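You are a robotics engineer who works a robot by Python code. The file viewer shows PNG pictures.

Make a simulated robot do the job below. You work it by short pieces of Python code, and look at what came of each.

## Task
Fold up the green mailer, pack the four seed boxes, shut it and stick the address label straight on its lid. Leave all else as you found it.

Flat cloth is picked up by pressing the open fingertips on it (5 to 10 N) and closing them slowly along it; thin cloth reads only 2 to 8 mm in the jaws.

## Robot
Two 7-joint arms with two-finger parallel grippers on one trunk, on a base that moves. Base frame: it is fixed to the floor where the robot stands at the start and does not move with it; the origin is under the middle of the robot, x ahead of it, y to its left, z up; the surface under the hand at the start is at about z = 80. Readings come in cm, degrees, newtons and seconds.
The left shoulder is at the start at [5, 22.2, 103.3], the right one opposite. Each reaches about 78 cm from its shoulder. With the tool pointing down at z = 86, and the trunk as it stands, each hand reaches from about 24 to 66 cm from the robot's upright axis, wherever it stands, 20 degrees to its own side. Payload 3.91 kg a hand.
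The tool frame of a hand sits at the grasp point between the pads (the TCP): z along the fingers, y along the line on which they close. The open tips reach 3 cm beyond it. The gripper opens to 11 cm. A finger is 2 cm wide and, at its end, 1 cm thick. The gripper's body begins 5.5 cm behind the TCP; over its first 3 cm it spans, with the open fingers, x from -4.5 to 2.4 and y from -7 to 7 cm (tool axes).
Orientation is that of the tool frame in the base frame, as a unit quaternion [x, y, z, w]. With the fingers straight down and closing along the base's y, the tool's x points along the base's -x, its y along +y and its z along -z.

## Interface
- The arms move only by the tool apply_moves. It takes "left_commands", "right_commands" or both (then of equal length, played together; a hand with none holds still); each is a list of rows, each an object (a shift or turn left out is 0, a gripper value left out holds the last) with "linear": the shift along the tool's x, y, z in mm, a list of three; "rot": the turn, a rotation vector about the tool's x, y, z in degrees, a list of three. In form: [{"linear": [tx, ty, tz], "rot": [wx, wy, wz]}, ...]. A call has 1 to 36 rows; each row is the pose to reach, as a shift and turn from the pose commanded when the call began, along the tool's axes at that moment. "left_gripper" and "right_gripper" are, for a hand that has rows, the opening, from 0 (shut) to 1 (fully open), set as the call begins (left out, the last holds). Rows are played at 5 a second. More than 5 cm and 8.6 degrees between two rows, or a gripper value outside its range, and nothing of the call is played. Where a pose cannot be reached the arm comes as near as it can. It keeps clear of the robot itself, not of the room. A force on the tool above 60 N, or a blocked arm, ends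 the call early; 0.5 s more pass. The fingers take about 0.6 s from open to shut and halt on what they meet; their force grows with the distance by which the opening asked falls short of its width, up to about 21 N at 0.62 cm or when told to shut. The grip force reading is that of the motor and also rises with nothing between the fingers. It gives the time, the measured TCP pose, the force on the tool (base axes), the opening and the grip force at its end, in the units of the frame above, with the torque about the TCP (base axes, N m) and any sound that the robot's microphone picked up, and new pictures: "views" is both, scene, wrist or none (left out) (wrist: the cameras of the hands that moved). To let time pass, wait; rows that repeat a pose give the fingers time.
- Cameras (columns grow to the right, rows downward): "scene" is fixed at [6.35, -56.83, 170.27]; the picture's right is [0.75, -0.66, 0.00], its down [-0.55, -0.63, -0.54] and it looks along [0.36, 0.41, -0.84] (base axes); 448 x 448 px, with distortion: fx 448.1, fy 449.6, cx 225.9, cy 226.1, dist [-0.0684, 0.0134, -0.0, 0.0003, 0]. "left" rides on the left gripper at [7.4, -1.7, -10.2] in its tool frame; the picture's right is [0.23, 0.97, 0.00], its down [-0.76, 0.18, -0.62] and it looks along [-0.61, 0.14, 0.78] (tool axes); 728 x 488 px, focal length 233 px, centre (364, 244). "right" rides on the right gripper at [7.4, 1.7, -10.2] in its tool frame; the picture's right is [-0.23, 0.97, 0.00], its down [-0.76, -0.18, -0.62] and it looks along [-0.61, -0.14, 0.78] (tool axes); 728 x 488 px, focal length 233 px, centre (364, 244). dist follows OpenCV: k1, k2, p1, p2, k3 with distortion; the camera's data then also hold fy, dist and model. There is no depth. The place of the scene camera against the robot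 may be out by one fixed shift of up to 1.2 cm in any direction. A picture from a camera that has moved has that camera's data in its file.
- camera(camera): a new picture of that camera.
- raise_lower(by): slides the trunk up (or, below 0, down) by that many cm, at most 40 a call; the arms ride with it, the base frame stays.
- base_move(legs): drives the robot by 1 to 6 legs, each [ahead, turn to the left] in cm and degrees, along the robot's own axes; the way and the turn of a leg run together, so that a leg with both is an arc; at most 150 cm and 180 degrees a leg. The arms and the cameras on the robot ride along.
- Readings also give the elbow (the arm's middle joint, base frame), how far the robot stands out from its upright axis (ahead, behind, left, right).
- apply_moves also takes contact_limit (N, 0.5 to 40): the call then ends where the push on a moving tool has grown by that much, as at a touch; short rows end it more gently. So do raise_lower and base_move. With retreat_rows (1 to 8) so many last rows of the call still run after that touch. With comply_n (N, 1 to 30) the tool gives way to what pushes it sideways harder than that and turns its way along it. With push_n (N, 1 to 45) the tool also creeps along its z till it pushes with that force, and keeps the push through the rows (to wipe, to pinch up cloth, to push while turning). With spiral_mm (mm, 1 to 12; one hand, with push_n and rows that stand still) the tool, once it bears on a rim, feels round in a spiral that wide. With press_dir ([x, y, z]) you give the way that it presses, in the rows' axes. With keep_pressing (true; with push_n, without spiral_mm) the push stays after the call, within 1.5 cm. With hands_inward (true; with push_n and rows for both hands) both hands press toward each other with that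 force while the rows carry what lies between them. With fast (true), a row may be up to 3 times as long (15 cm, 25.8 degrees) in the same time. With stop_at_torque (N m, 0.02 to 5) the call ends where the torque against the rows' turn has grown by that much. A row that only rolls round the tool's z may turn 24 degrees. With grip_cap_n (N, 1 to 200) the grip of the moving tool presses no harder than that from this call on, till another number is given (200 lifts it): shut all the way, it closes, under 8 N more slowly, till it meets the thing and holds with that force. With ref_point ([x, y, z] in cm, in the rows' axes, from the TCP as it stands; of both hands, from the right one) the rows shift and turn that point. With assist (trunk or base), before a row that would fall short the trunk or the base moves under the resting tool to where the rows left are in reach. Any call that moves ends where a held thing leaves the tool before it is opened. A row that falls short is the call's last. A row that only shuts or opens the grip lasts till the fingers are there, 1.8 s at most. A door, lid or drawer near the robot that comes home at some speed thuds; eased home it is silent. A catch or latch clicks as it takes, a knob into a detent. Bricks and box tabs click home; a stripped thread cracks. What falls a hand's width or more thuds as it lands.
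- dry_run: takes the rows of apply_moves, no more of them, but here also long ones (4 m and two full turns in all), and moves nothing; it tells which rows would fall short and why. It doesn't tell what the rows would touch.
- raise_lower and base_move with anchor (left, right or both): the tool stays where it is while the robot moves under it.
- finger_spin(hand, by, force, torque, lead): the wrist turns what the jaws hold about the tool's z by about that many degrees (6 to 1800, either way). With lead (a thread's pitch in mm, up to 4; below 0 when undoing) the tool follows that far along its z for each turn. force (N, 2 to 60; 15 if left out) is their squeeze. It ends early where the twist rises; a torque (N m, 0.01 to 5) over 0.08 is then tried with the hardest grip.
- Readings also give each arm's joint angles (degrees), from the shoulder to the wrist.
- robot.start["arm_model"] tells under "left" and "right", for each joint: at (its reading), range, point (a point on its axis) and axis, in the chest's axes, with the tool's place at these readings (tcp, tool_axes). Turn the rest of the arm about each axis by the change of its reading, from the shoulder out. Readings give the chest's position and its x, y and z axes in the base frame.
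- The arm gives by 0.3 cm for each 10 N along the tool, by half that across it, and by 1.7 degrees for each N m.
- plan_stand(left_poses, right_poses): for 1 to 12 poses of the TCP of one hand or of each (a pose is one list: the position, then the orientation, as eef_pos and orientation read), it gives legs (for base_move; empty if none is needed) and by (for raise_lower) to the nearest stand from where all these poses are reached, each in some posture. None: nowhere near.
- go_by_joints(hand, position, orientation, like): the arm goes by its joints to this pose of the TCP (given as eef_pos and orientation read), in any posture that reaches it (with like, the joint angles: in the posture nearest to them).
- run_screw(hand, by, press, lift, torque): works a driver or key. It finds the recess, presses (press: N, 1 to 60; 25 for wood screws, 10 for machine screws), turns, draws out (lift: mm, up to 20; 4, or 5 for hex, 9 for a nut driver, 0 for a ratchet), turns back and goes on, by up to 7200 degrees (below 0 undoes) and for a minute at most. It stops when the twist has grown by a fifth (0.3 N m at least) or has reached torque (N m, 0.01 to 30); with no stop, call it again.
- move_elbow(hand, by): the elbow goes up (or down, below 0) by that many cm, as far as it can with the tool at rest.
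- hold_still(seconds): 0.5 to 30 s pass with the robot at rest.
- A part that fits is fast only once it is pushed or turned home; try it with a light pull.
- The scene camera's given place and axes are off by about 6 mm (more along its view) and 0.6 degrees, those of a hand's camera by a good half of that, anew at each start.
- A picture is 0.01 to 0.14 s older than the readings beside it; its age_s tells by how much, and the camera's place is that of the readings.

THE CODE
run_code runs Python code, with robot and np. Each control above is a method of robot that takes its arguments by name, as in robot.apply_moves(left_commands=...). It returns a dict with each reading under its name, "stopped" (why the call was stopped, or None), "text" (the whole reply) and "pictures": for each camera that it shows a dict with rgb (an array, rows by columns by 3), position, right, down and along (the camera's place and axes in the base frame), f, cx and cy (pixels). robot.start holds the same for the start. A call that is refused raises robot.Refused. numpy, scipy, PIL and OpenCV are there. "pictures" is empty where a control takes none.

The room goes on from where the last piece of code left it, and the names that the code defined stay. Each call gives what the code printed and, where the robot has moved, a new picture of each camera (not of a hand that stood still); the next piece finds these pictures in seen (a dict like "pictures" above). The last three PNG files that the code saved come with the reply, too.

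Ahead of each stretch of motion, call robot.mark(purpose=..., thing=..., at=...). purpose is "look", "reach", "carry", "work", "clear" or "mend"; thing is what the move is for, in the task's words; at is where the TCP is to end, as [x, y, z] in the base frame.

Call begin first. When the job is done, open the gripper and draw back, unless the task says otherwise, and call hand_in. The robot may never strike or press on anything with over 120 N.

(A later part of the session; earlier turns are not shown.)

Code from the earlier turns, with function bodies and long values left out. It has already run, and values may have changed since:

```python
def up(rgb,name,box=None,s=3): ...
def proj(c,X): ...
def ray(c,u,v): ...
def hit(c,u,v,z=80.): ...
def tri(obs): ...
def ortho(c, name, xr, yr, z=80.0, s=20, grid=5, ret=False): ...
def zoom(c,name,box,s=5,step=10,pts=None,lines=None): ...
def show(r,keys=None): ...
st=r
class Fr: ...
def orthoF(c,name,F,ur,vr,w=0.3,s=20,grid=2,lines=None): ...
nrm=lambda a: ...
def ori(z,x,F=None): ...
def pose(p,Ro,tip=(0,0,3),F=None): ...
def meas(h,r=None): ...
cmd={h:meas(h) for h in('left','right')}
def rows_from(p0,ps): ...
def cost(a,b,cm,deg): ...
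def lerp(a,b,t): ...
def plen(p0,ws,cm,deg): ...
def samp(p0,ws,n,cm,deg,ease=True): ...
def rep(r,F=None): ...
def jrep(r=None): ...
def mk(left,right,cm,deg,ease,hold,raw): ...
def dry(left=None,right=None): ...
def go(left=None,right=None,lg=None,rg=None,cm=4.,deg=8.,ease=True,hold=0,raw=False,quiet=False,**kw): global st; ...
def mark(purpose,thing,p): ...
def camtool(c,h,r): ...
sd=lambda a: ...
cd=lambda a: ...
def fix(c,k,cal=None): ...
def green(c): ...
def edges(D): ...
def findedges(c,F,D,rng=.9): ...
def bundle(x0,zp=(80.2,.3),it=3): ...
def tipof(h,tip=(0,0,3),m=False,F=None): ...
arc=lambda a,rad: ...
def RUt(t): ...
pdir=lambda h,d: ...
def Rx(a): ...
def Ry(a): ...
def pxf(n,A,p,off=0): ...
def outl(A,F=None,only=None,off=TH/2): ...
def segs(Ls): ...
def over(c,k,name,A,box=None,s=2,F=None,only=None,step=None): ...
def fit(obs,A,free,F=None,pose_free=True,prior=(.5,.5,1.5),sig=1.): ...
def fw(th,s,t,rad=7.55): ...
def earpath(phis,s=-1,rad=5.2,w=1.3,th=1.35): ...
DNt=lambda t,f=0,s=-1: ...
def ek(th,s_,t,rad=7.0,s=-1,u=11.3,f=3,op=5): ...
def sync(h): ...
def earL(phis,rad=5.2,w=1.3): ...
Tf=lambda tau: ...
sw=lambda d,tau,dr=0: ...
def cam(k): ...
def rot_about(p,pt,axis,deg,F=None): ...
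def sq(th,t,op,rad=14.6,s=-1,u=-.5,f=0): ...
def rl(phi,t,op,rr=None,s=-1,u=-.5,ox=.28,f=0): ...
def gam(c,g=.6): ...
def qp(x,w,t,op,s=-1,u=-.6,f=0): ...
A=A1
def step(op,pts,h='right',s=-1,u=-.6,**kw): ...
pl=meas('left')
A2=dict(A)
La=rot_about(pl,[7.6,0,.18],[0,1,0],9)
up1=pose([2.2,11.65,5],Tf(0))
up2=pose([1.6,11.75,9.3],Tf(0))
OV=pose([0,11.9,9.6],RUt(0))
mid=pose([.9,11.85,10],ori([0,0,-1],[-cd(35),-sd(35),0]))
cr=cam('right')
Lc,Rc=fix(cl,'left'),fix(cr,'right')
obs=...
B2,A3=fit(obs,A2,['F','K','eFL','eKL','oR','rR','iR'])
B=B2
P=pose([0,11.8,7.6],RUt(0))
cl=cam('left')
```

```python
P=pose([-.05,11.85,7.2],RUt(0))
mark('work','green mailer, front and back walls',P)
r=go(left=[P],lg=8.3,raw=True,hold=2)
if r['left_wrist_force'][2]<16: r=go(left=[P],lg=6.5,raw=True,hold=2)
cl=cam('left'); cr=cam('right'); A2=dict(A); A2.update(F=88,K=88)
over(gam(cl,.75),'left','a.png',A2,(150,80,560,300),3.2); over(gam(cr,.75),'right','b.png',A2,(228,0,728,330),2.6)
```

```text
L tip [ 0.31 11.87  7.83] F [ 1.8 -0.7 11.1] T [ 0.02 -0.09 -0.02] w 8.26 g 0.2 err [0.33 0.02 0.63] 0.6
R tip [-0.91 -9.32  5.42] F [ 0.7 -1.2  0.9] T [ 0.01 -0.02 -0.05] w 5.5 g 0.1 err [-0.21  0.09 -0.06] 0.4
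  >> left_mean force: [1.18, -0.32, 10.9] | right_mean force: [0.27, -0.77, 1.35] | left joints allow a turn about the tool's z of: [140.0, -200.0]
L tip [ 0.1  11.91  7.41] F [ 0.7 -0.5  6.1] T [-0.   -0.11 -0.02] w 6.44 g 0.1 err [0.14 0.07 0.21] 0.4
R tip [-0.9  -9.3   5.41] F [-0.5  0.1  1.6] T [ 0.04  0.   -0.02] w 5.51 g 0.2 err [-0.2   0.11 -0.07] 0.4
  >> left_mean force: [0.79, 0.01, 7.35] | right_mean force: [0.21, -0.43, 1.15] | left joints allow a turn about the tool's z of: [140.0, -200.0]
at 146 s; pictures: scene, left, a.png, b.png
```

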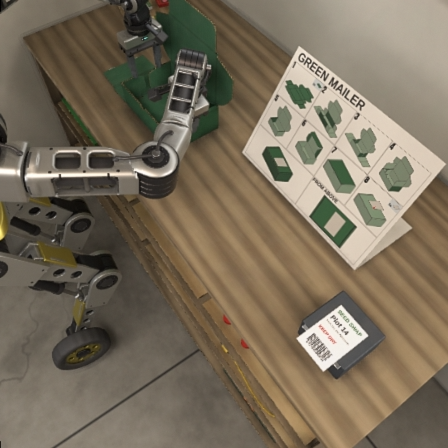

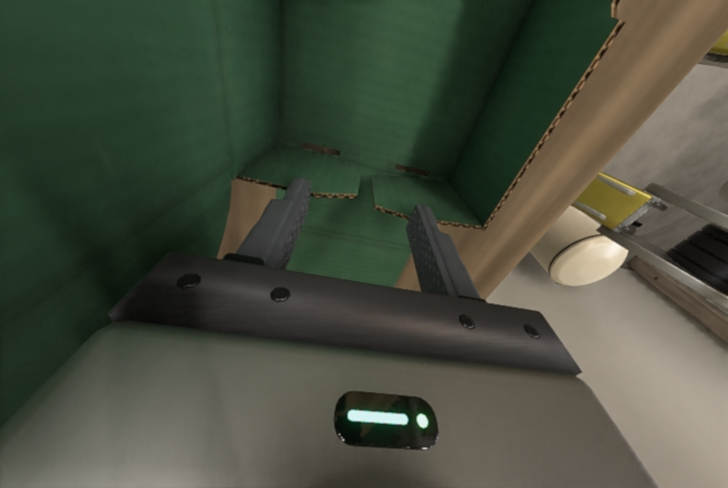

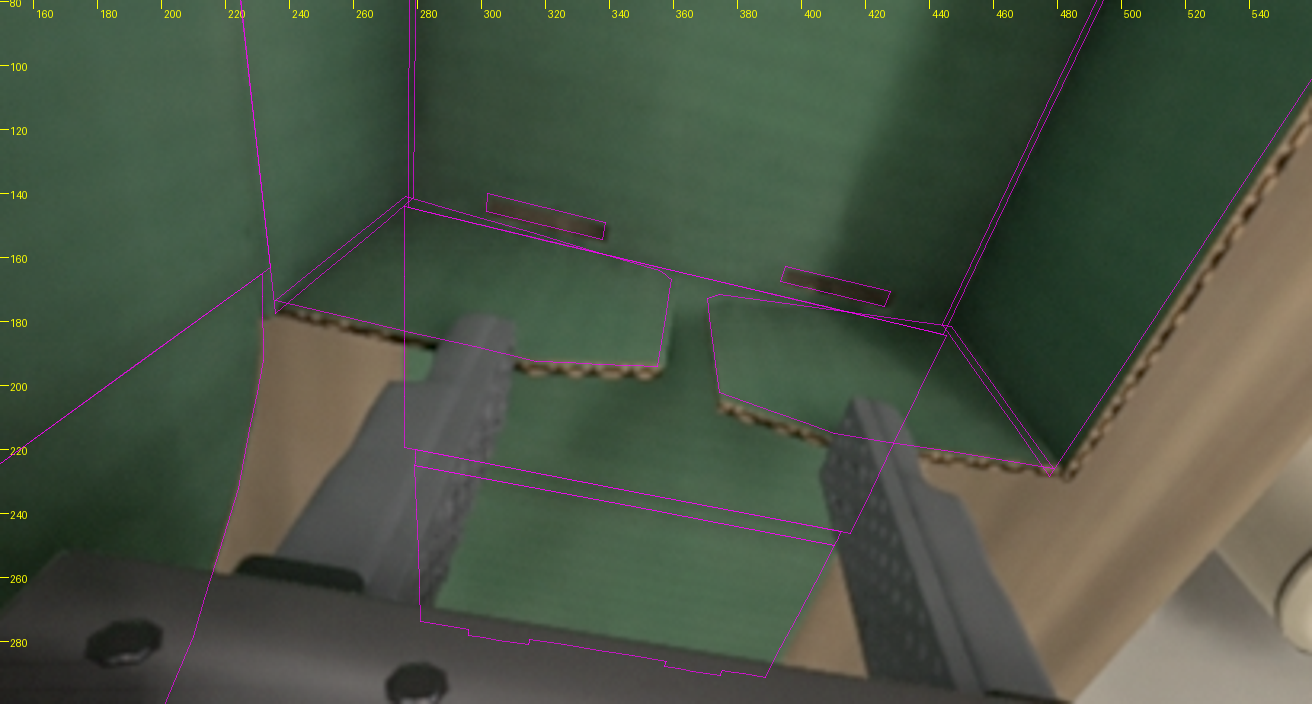

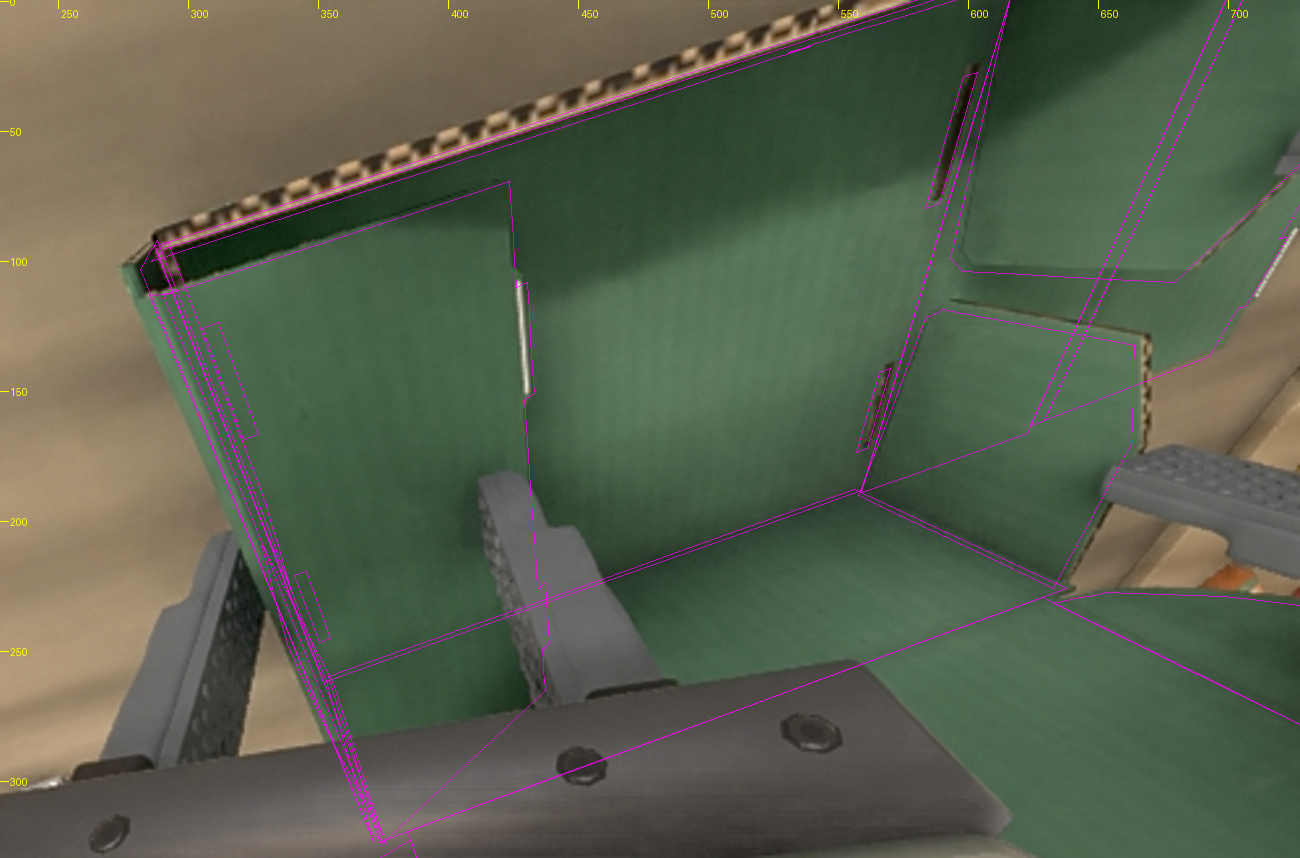

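```python
A.update(F=88,K=88); sync('right')
mark('work','green mailer, right inner wall',qp(-.8,2,0,.9))
r=step(5.5,[(-5.05,5.8,13.5),(-5.0,5.5,13),(-4.95,5.2,12),(-4.95,5.2,12)],u=-.7,contact_limit=8)
if not r['stopped'] and np.linalg.norm(r['right_wrist_force'])<7:
    r=step(4.9,[(-4.5,4.6,10.5),(-4.4,4.45,10)],u=-.7)
    if np.linalg.norm(r['right_wrist_force'])<7:
        r=step(4.25,[(-3.85,3.8,8.5),(-3.75,3.65,8)],u=-.7)
rep(st)
cr=cam('right'); zoom(gam(cr,.75),'a.png',(228,0,728,330),2.6,50)
```

```text
5.5 5.5 grip 0.2 F [-0.6 -0.   1.3] in -4.98 5.44 out 0.4 4.28 []
4.9 4.72 grip 0.7 F [-0.6  1.9  1.9] in -4.37 4.68 out 0.27 3.85 []
4.25 4.3 grip 0.8 F [1.3 0.5 1.2] in -3.91 3.87 out 0.35 3.27 []
L tip [ 0.11 11.94  7.42] F [0.2 0.6 6.3] T [ 0.02 -0.1   0.01] w 6.44 g 0.1 err [0.14 0.1  0.22] 0.4
R tip [ -0.43 -10.02   3.57] F [1.3 0.5 1.2] T [ 0.06 -0.02  0.01] w 4.3 g 0.8 err [0.25 0.13 0.21] 0.3
  >> right joints allow a turn about the tool's z of: [120.0, -220.0]
at 149 s; pictures: scene, right, a.png
```

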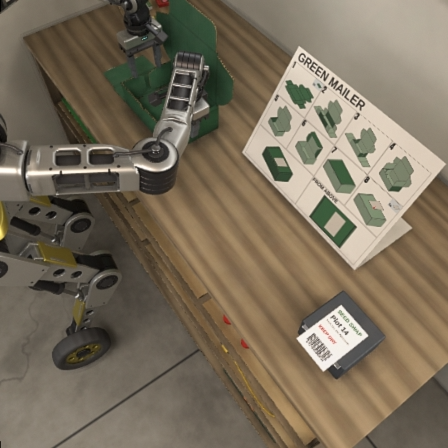

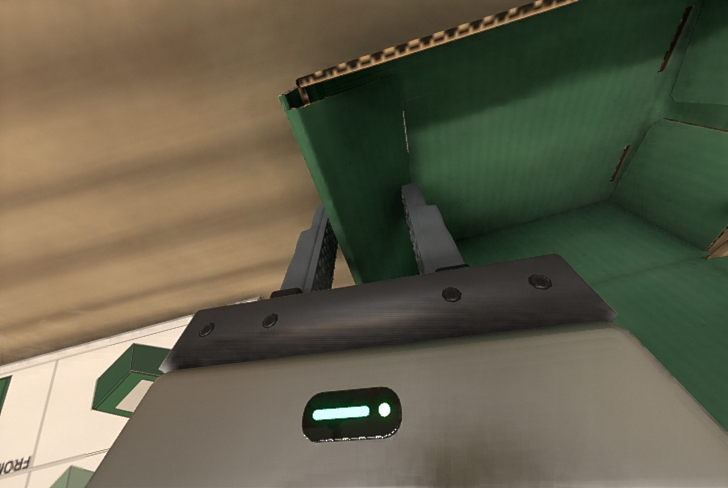

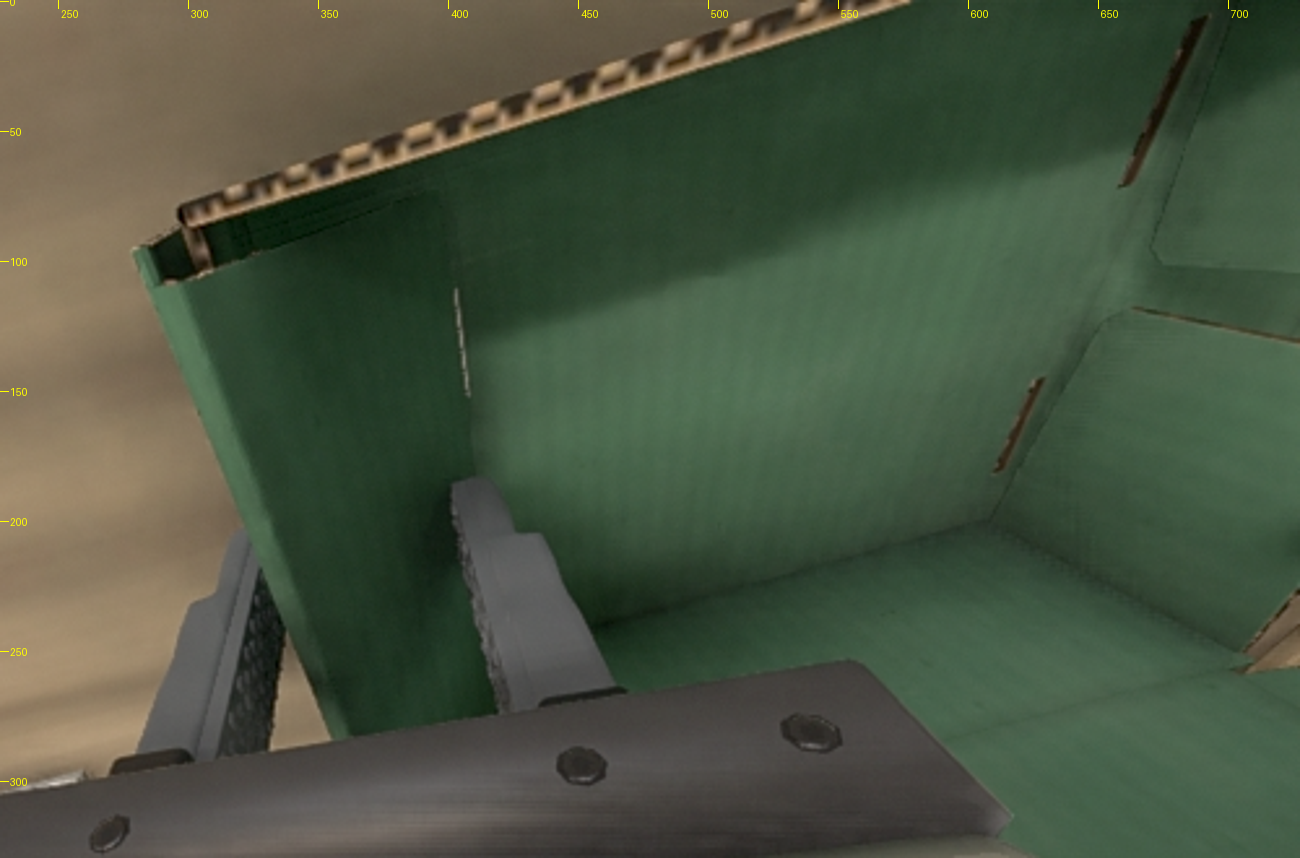

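```python
for op,p in[(3.5,(-3.2,2.95,6)),(2.75,(-2.5,2.4,4)),(2.05,(-1.85,2.1,2)),(1.45,(-1.3,1.95,1))]:
    r=step(op,[p,p],u=-.7)
    if r['stopped'] or np.linalg.norm(r['right_wrist_force'])>9 or r['right_grasp_force']>10: break
rep(st)
cr=cam('right'); zoom(gam(cr,.6),'a.png',(270,50,470,290),4.5,20)
```

```text
3.5 3.49 grip 0.5 F [-0.4  1.   1.9] in -2.96 3.24 out 0.51 2.85 []
2.75 2.74 grip 0.7 F [0.5 0.6 1.5] in -2.49 2.61 out 0.24 2.4 []
2.05 2.1 grip 1.4 F [-1.4  3.1  3.3] in -2.06 2.41 out 0.04 2.32 []
1.45 1.58 grip 5.1 F [1.3 4.2 2.6] in -1.48 2.25 out 0.1 2.21 []
L tip [ 0.09 11.94  7.43] F [ 0.1 -1.1  6.4] T [-0.01 -0.19 -0.05] w 6.44 g 0.0 err [0.12 0.1  0.23] 0.4
R tip [ -0.7  -11.11   2.23] F [1.3 4.2 2.6] T [ 0.12 -0.06  0.02] w 1.58 g 5.1 err [-0.01  0.1   0.29] 0.3
  >> right joints allow a turn about the tool's z of: [120.0, -220.0]
at 151 s; pictures: scene, right, a.png
```

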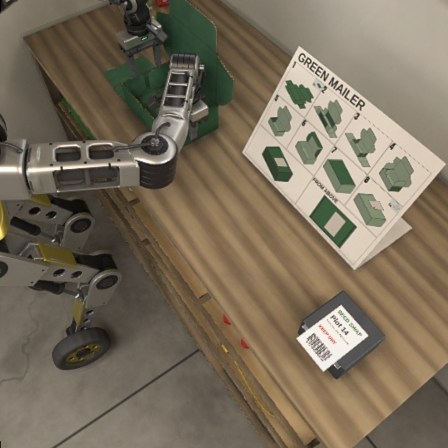

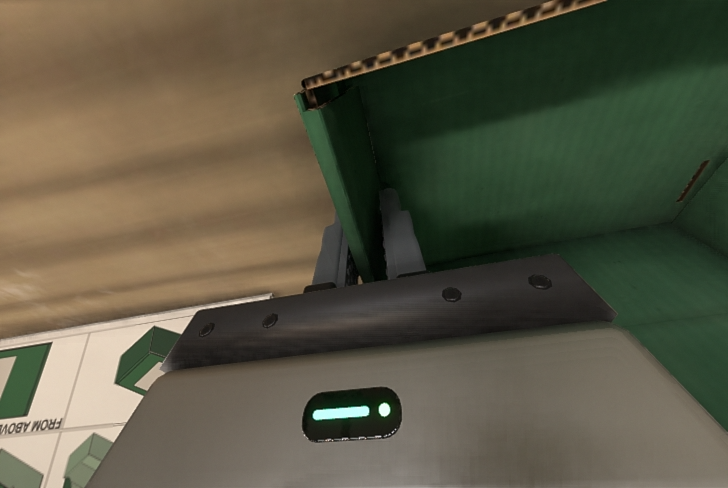

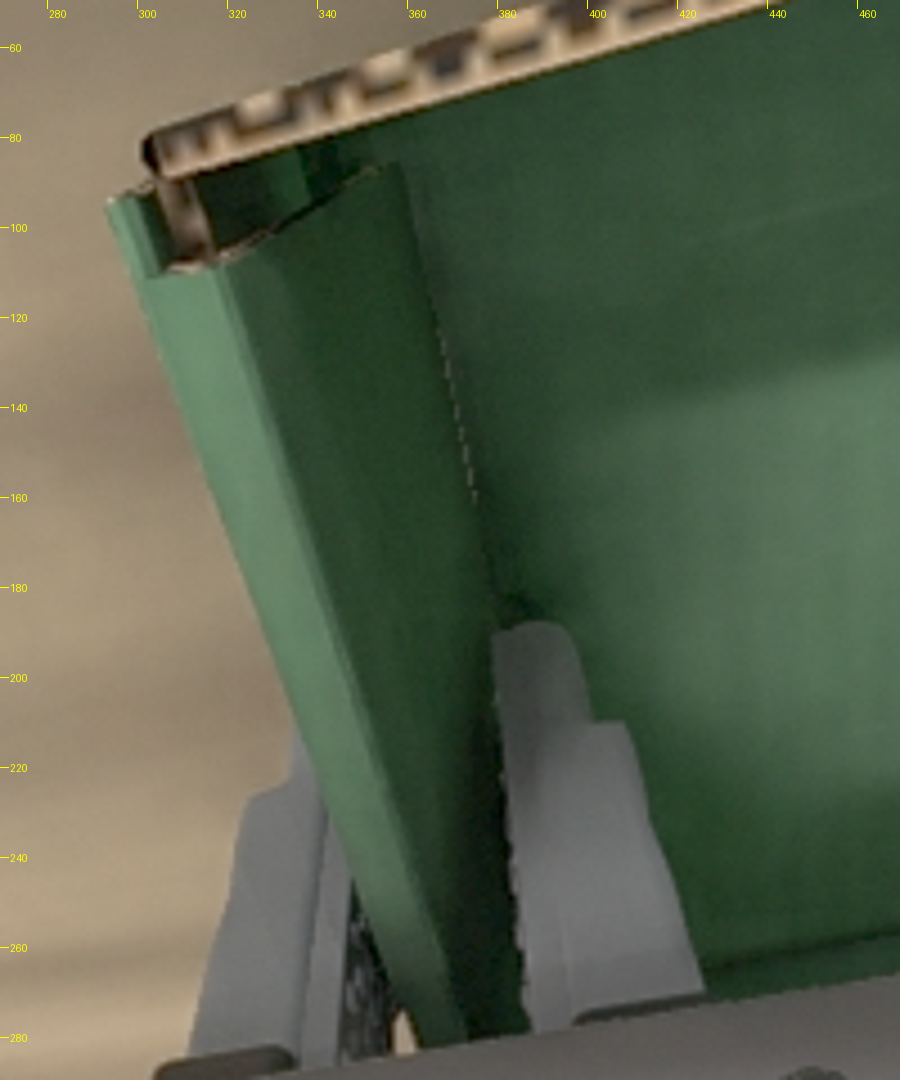

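```python
P=qp(-.85,1.9,0,.95,-1,-.7)
r=go(right=[P],rg=0,raw=True,hold=3)
print(r['text'])
cr=cam('right'); zoom(gam(cr,.6),'a.png',(270,50,470,290),4.5,20)
```

```text
L tip [ 0.09 11.94  7.42] F [ 0.1 -0.2  6.6] T [-0.01 -0.14 -0.01] w 6.41 g 0.0 err [0.12 0.1  0.22] 0.4
R tip [ -0.69 -11.36   2.04] F [0.  2.2 1.1] T [-0.1   0.07  0.04] w 0.92 g 17.7 err [0.01 0.06 0.14] 0.4
  >> left_mean force: [0.26, -0.21, 6.77] | right_mean force: [-0.15, 2.13, 1.79] | right joints allow a turn about the tool's z of: [120.0, -220.0]
clock: 152.3
left_eef_pos: [57.02, 36.85, 90.42]
left_orientation: [-0.677, 0.736, -0.003, 0.002]
left_wrist_force: [0.1, -0.2, 6.6]
left_mean force: [0.26, -0.21, 6.77]
left_wrist_torque: [-0.02, -0.14, -0.01]
left_gripper_width: 6.41
left_grasp_force: 0.0
left_joint angles: [94.5, 33.6, -98.2, 88.7, -86.3, 84.0, -29.3]
left_elbow: [43.08, 62.2, 112.4]
right_eef_pos: [54.36, 13.68, 85.04]
right_orientation: [0.038, 0.999, 0.001, 0.001]
right_wrist_force: [0.2, 2.2, 1.1]
right_mean force: [-0.15, 2.13, 1.79]
right_wrist_torque: [-0.09, 0.08, 0.04]
right_gripper_width: 0.92
right_grasp_force: 17.7
right_joint angles: [80.0, 21.5, -86.8, 77.4, 81.1, -87.4, 49.5]
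right_elbow: [32.89, -5.42, 105.69]
right joints allow a turn about the tool's z of: [120.0, -220.0]
trunk travel left (down, up): [-34.8, 13.4]
robot x, y, heading: [6.22, 31.56, -10.8]
stands out: [55.5, 29.3, 43.6, 37.6]
chest position: [5.95, 31.61, 110.52]
chest axes: [[0.9824, -0.1868, 0.0008], [0.1868, 0.9824, 0.0], [-0.0008, 0.0002, 1.0]]
at 153 s; pictures: scene, right, a.png
```

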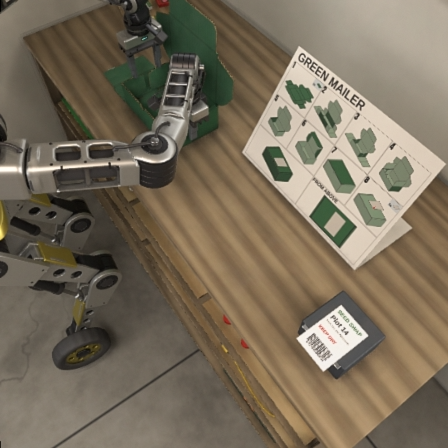

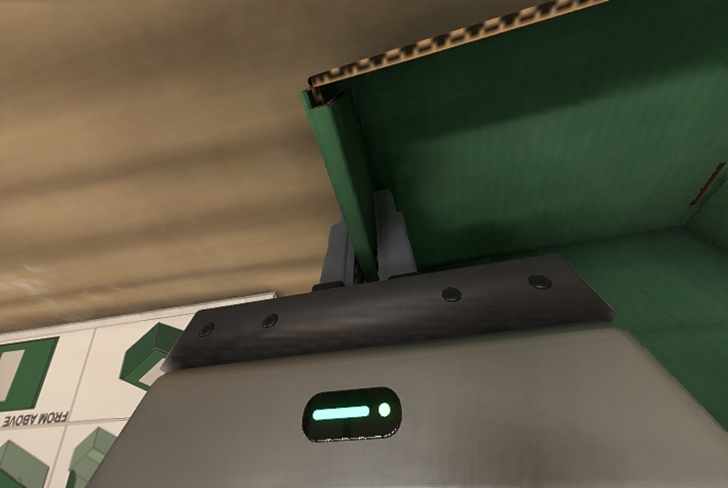

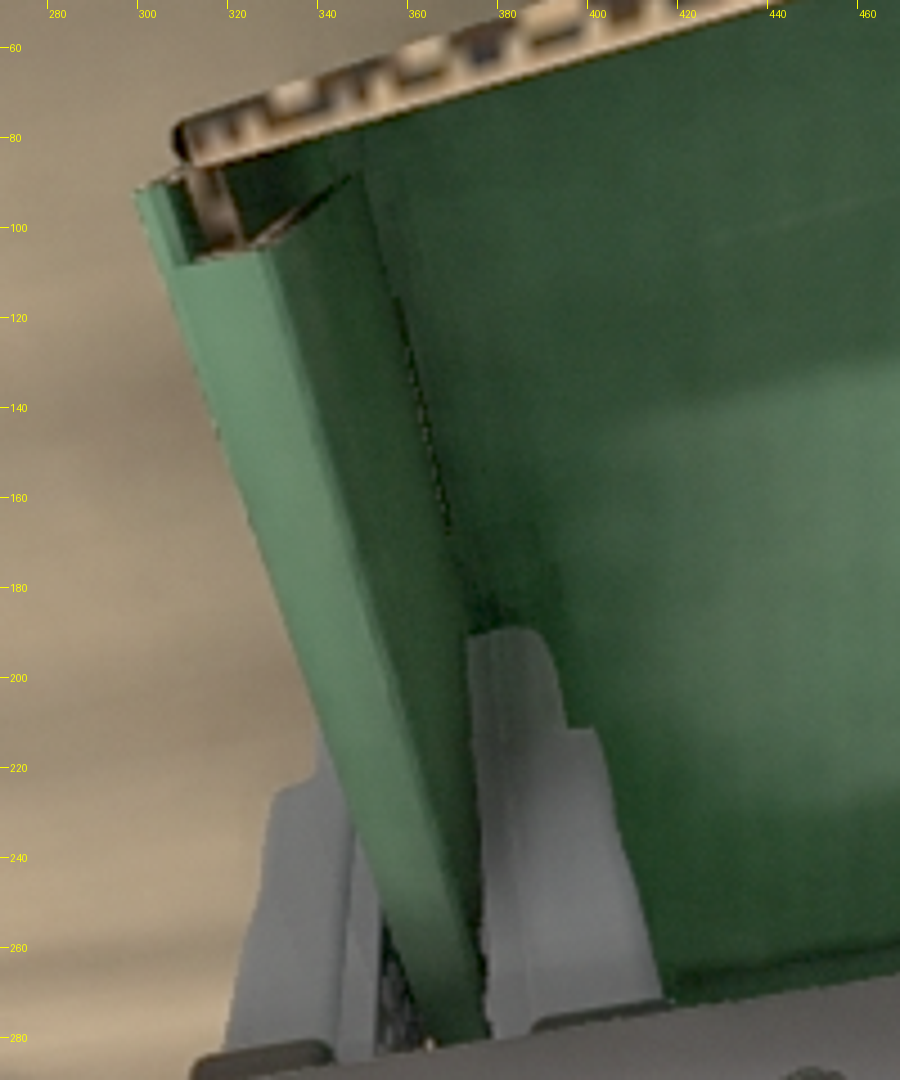

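```python
def snd(r): return [l for l in r['text'].split('\n') if any(k in l.lower() for k in('sound','click','heard','thud','microphone'))]
sync('right'); p0=cmd['right']
dn=lambda p,d,v=0,u=0:(p[0]+B.R@np.array([u,v,-d]),p[1])
mark('work','green mailer, right inner wall tabs',dn(p0,.6))
r=go(right=[dn(p0,d) for d in(.3,.6,.9,1.2,1.5,1.8)],raw=True,hold=1,contact_limit=34)
print(snd(r))
cr=cam('right'); zoom(gam(cr,.6),'a.png',(270,50,470,290),4.5,20)
```

```text
L tip [ 0.11 11.99  7.43] F [2.7 0.7 4.8] T [-0.01 -0.08  0.  ] w 6.43 g 0.0 err [0.13 0.14 0.23] 0.5
R tip [ -0.57 -11.33   1.63] F [-4.3 -1.2 25.4] T [-0.16  0.07  0.11] w 0.94 g 17.9 err [0.09 0.08 1.45] 0.5
  >> right joints allow a turn about the tool's z of: [120.0, -220.0]
[]
at 154 s; pictures: scene, right, a.png
```

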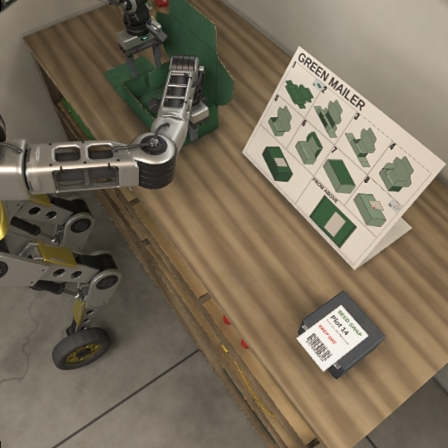

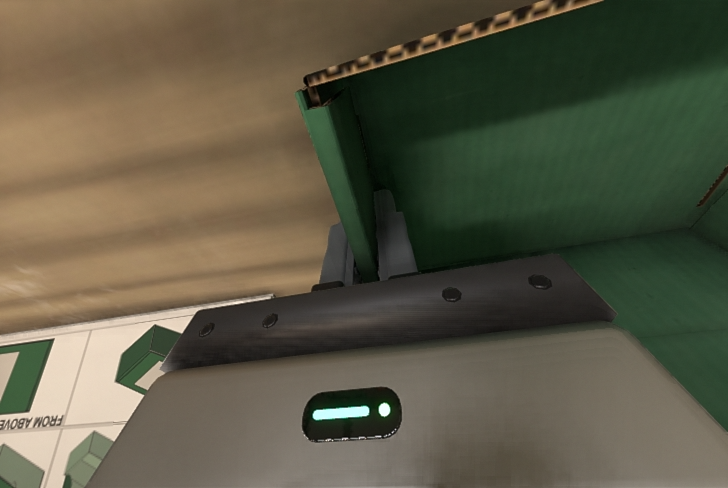

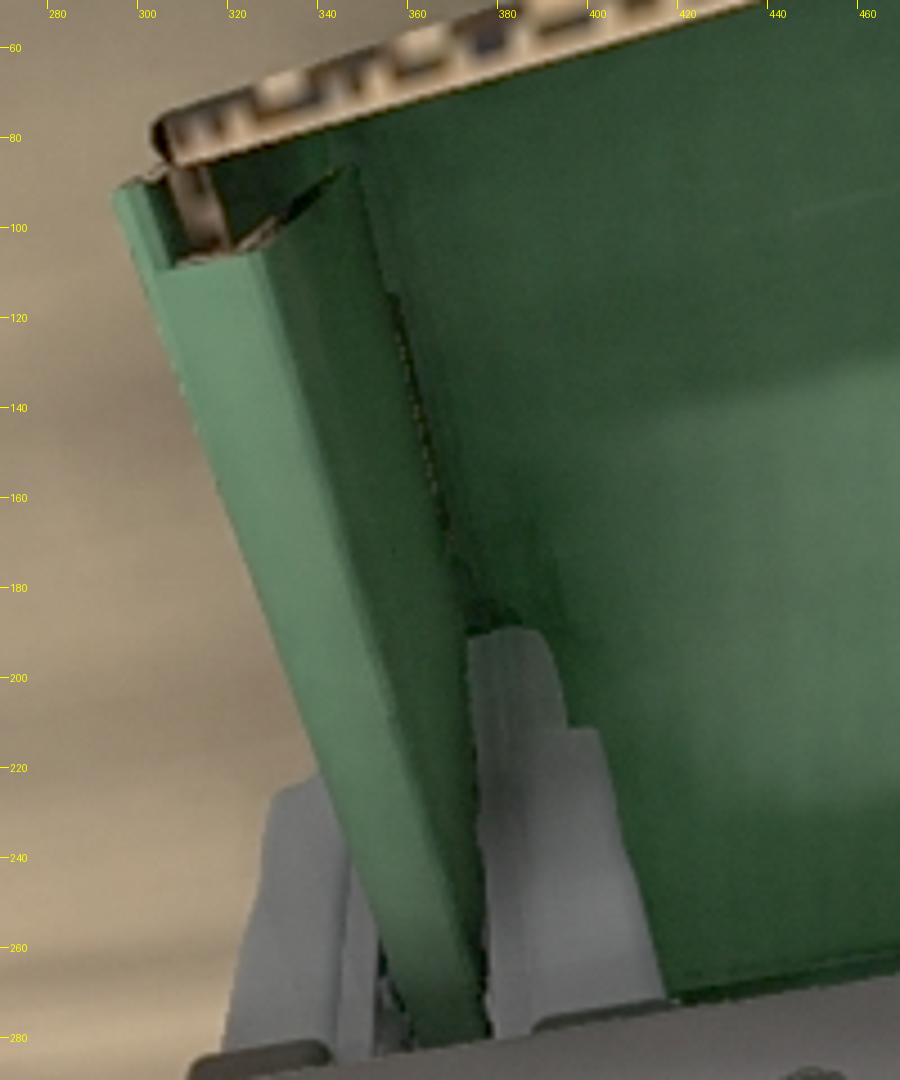

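```python
crs=[np.asarray(cam('right')['rgb']).astype(float) for _ in range(6)]
cr=cam('right'); cra=dict(cr); cra['rgb']=np.clip(np.mean(crs,0),0,255)
def boost(c,box,lo=1,hi=99):
    a=np.asarray(c['rgb']).astype(float); s=a[box[1]:box[3],box[0]:box[2]]; l,h=np.percentile(s,lo),np.percentile(s,hi)
    o=dict(c); o['rgb']=np.clip((a-l)/(h-l),0,1)**.7*255; return o
bx=(335,75,395,195)
zoom(boost(cra,bx),'a.png',bx,9,10)
A2=dict(A); A2.update(oR=90,rR=90,iR=90,F=87.5)
over(boost(cra,(285,65,395,195)),'right','b.png',A2,(285,65,395,195),8,only=['base','F','oR','rR','iR'])
over(gam(cra,.7),'right','c.png',A2,(228,0,728,330),2.6)
```

```text
at 154 s; pictures: a.png, b.png, c.png
```

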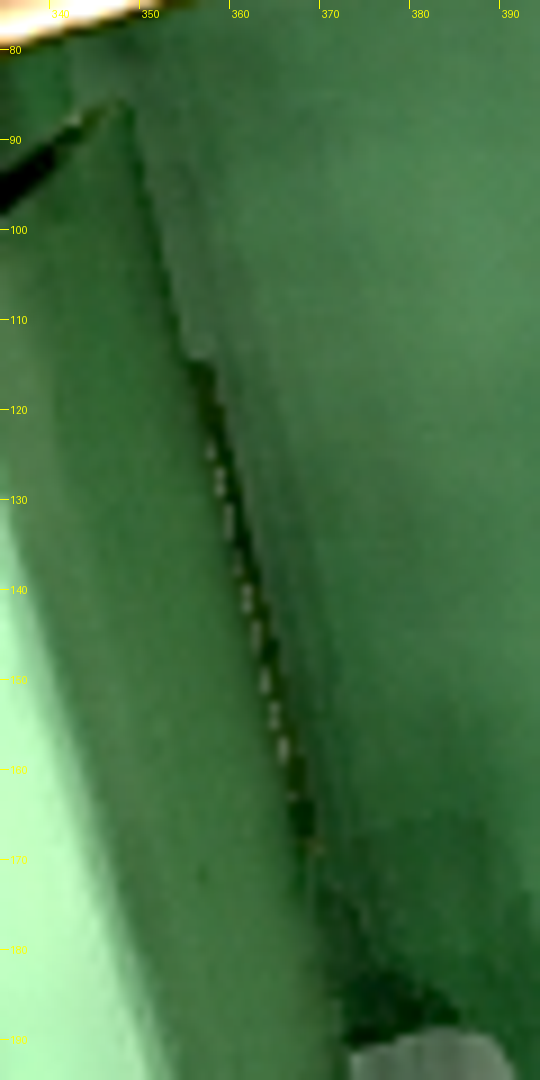

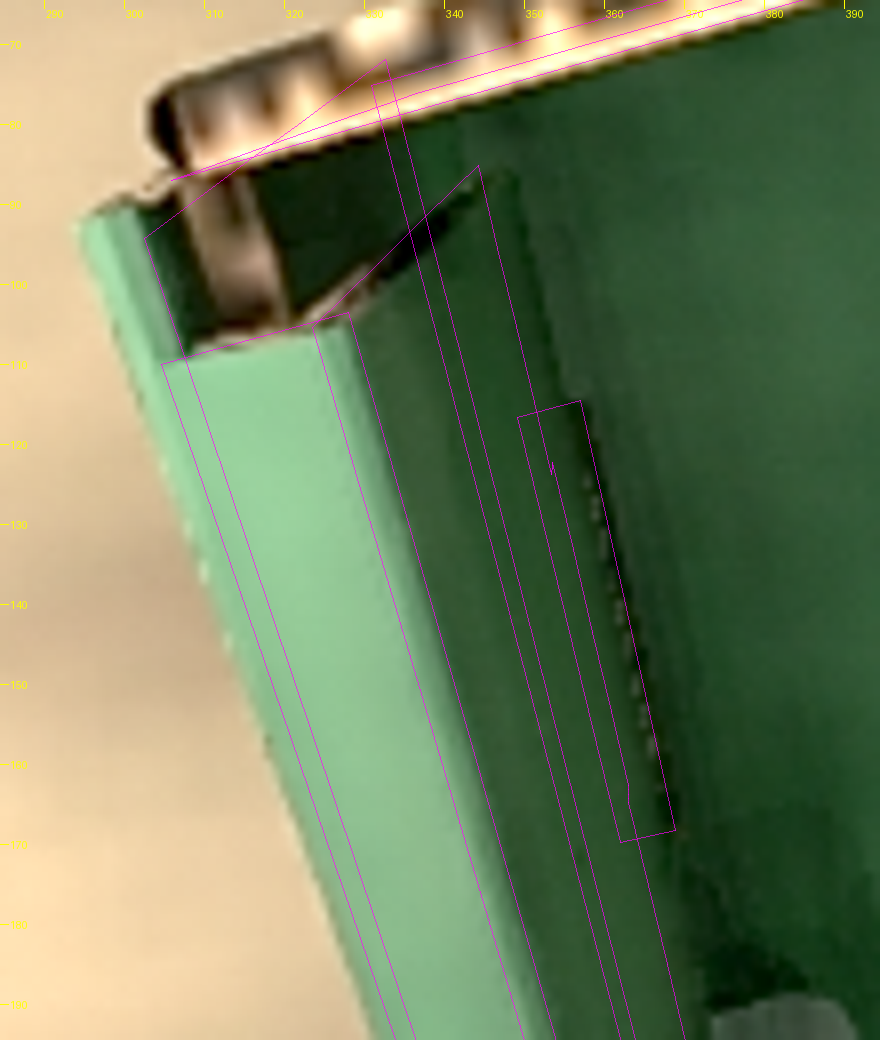

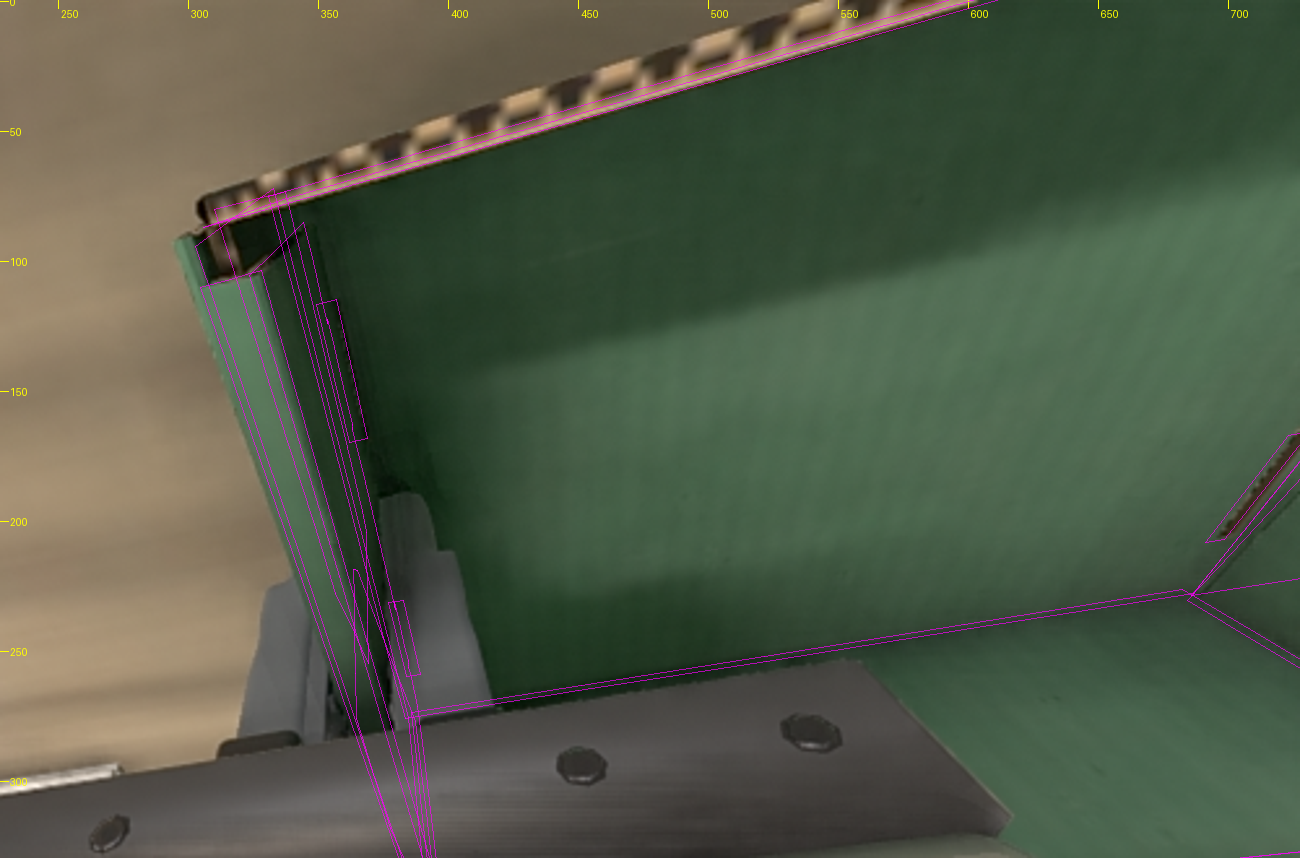

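```python
sync('right'); pm=meas('right'); vv=tipof('right',m=True)[1]; print(vv)
T=lambda u,w,tau,v=vv: pose([u,v,w],Tf(tau))
path=[T(-.4,1.9,3),T(1,2.5,15),T(2.5,2.5,28)]
dry(right=path+[T(2.5,.9,28)])
mark('work','green mailer, right ridge',T(2.5,1.5,28))
r=go(right=[T(-.57,1.65,0)],raw=True,hold=1,quiet=True)
r=go(right=path,rg=1.3,cm=2,deg=7); print(snd(r))
cr=cam('right'); zoom(gam(cr,.6),'a.png',(150,0,560,330),3,20)
```

```text
-11.331204221546248
DRY every row is in reach
L tip [ 0.19 11.95  7.47] F [0.9 0.8 6.5] T [-0.02 -0.17  0.02] w 6.5 g 0.5 err [0.22 0.1  0.27] 0.4
R tip [  2.32 -11.49   2.41] F [-1.4 -3.2  1.3] T [0.19 0.21 0.26] w 1.46 g 5.4 err [-0.14 -0.19 -0.07] 1.1
  >> right joints allow a turn about the tool's z of: [170.0, -260.0]
[]
at 157 s; pictures: scene, right, a.png
```

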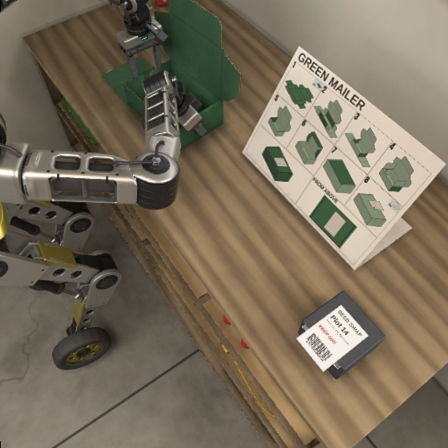

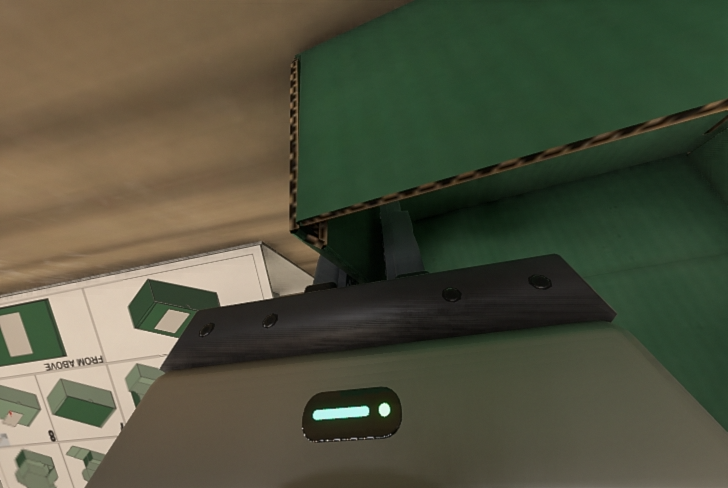

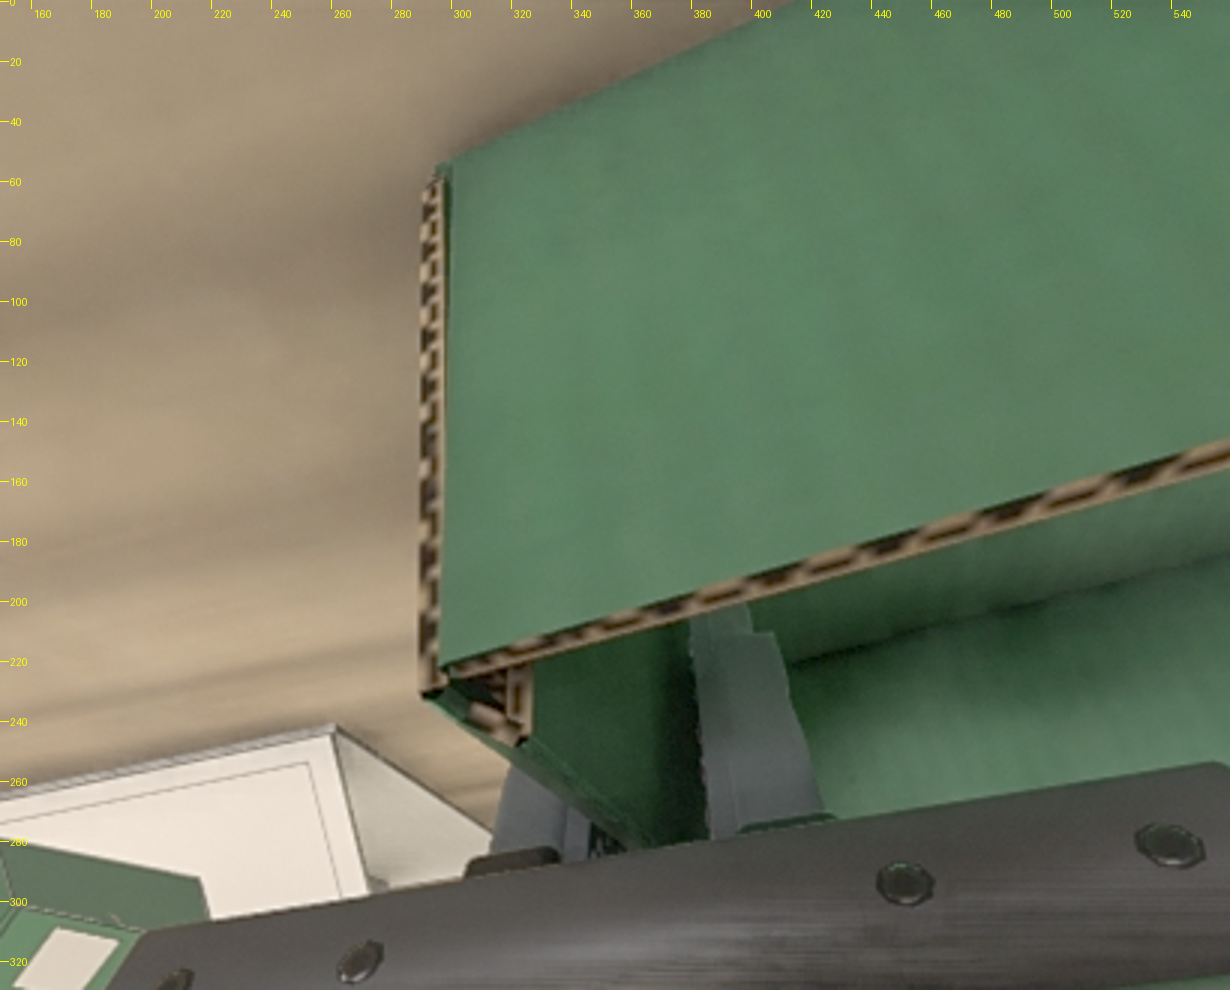

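```python
cl=cam('left'); cs=cam('scene'); A2=dict(A); A2.update(oR=90,rR=60,iR=115,F=87.5)
over(gam(cl,.75),'left','a.png',A2,(150,0,660,300),2.6); over(gam(cr,.6),'right','b.png',A2,(228,0,728,330),2.6); over(gam(cs,.7),'scene','c.png',A2,(90,0,260,160),6)
```

```text
at 157 s; pictures: a.png, b.png, c.png
```

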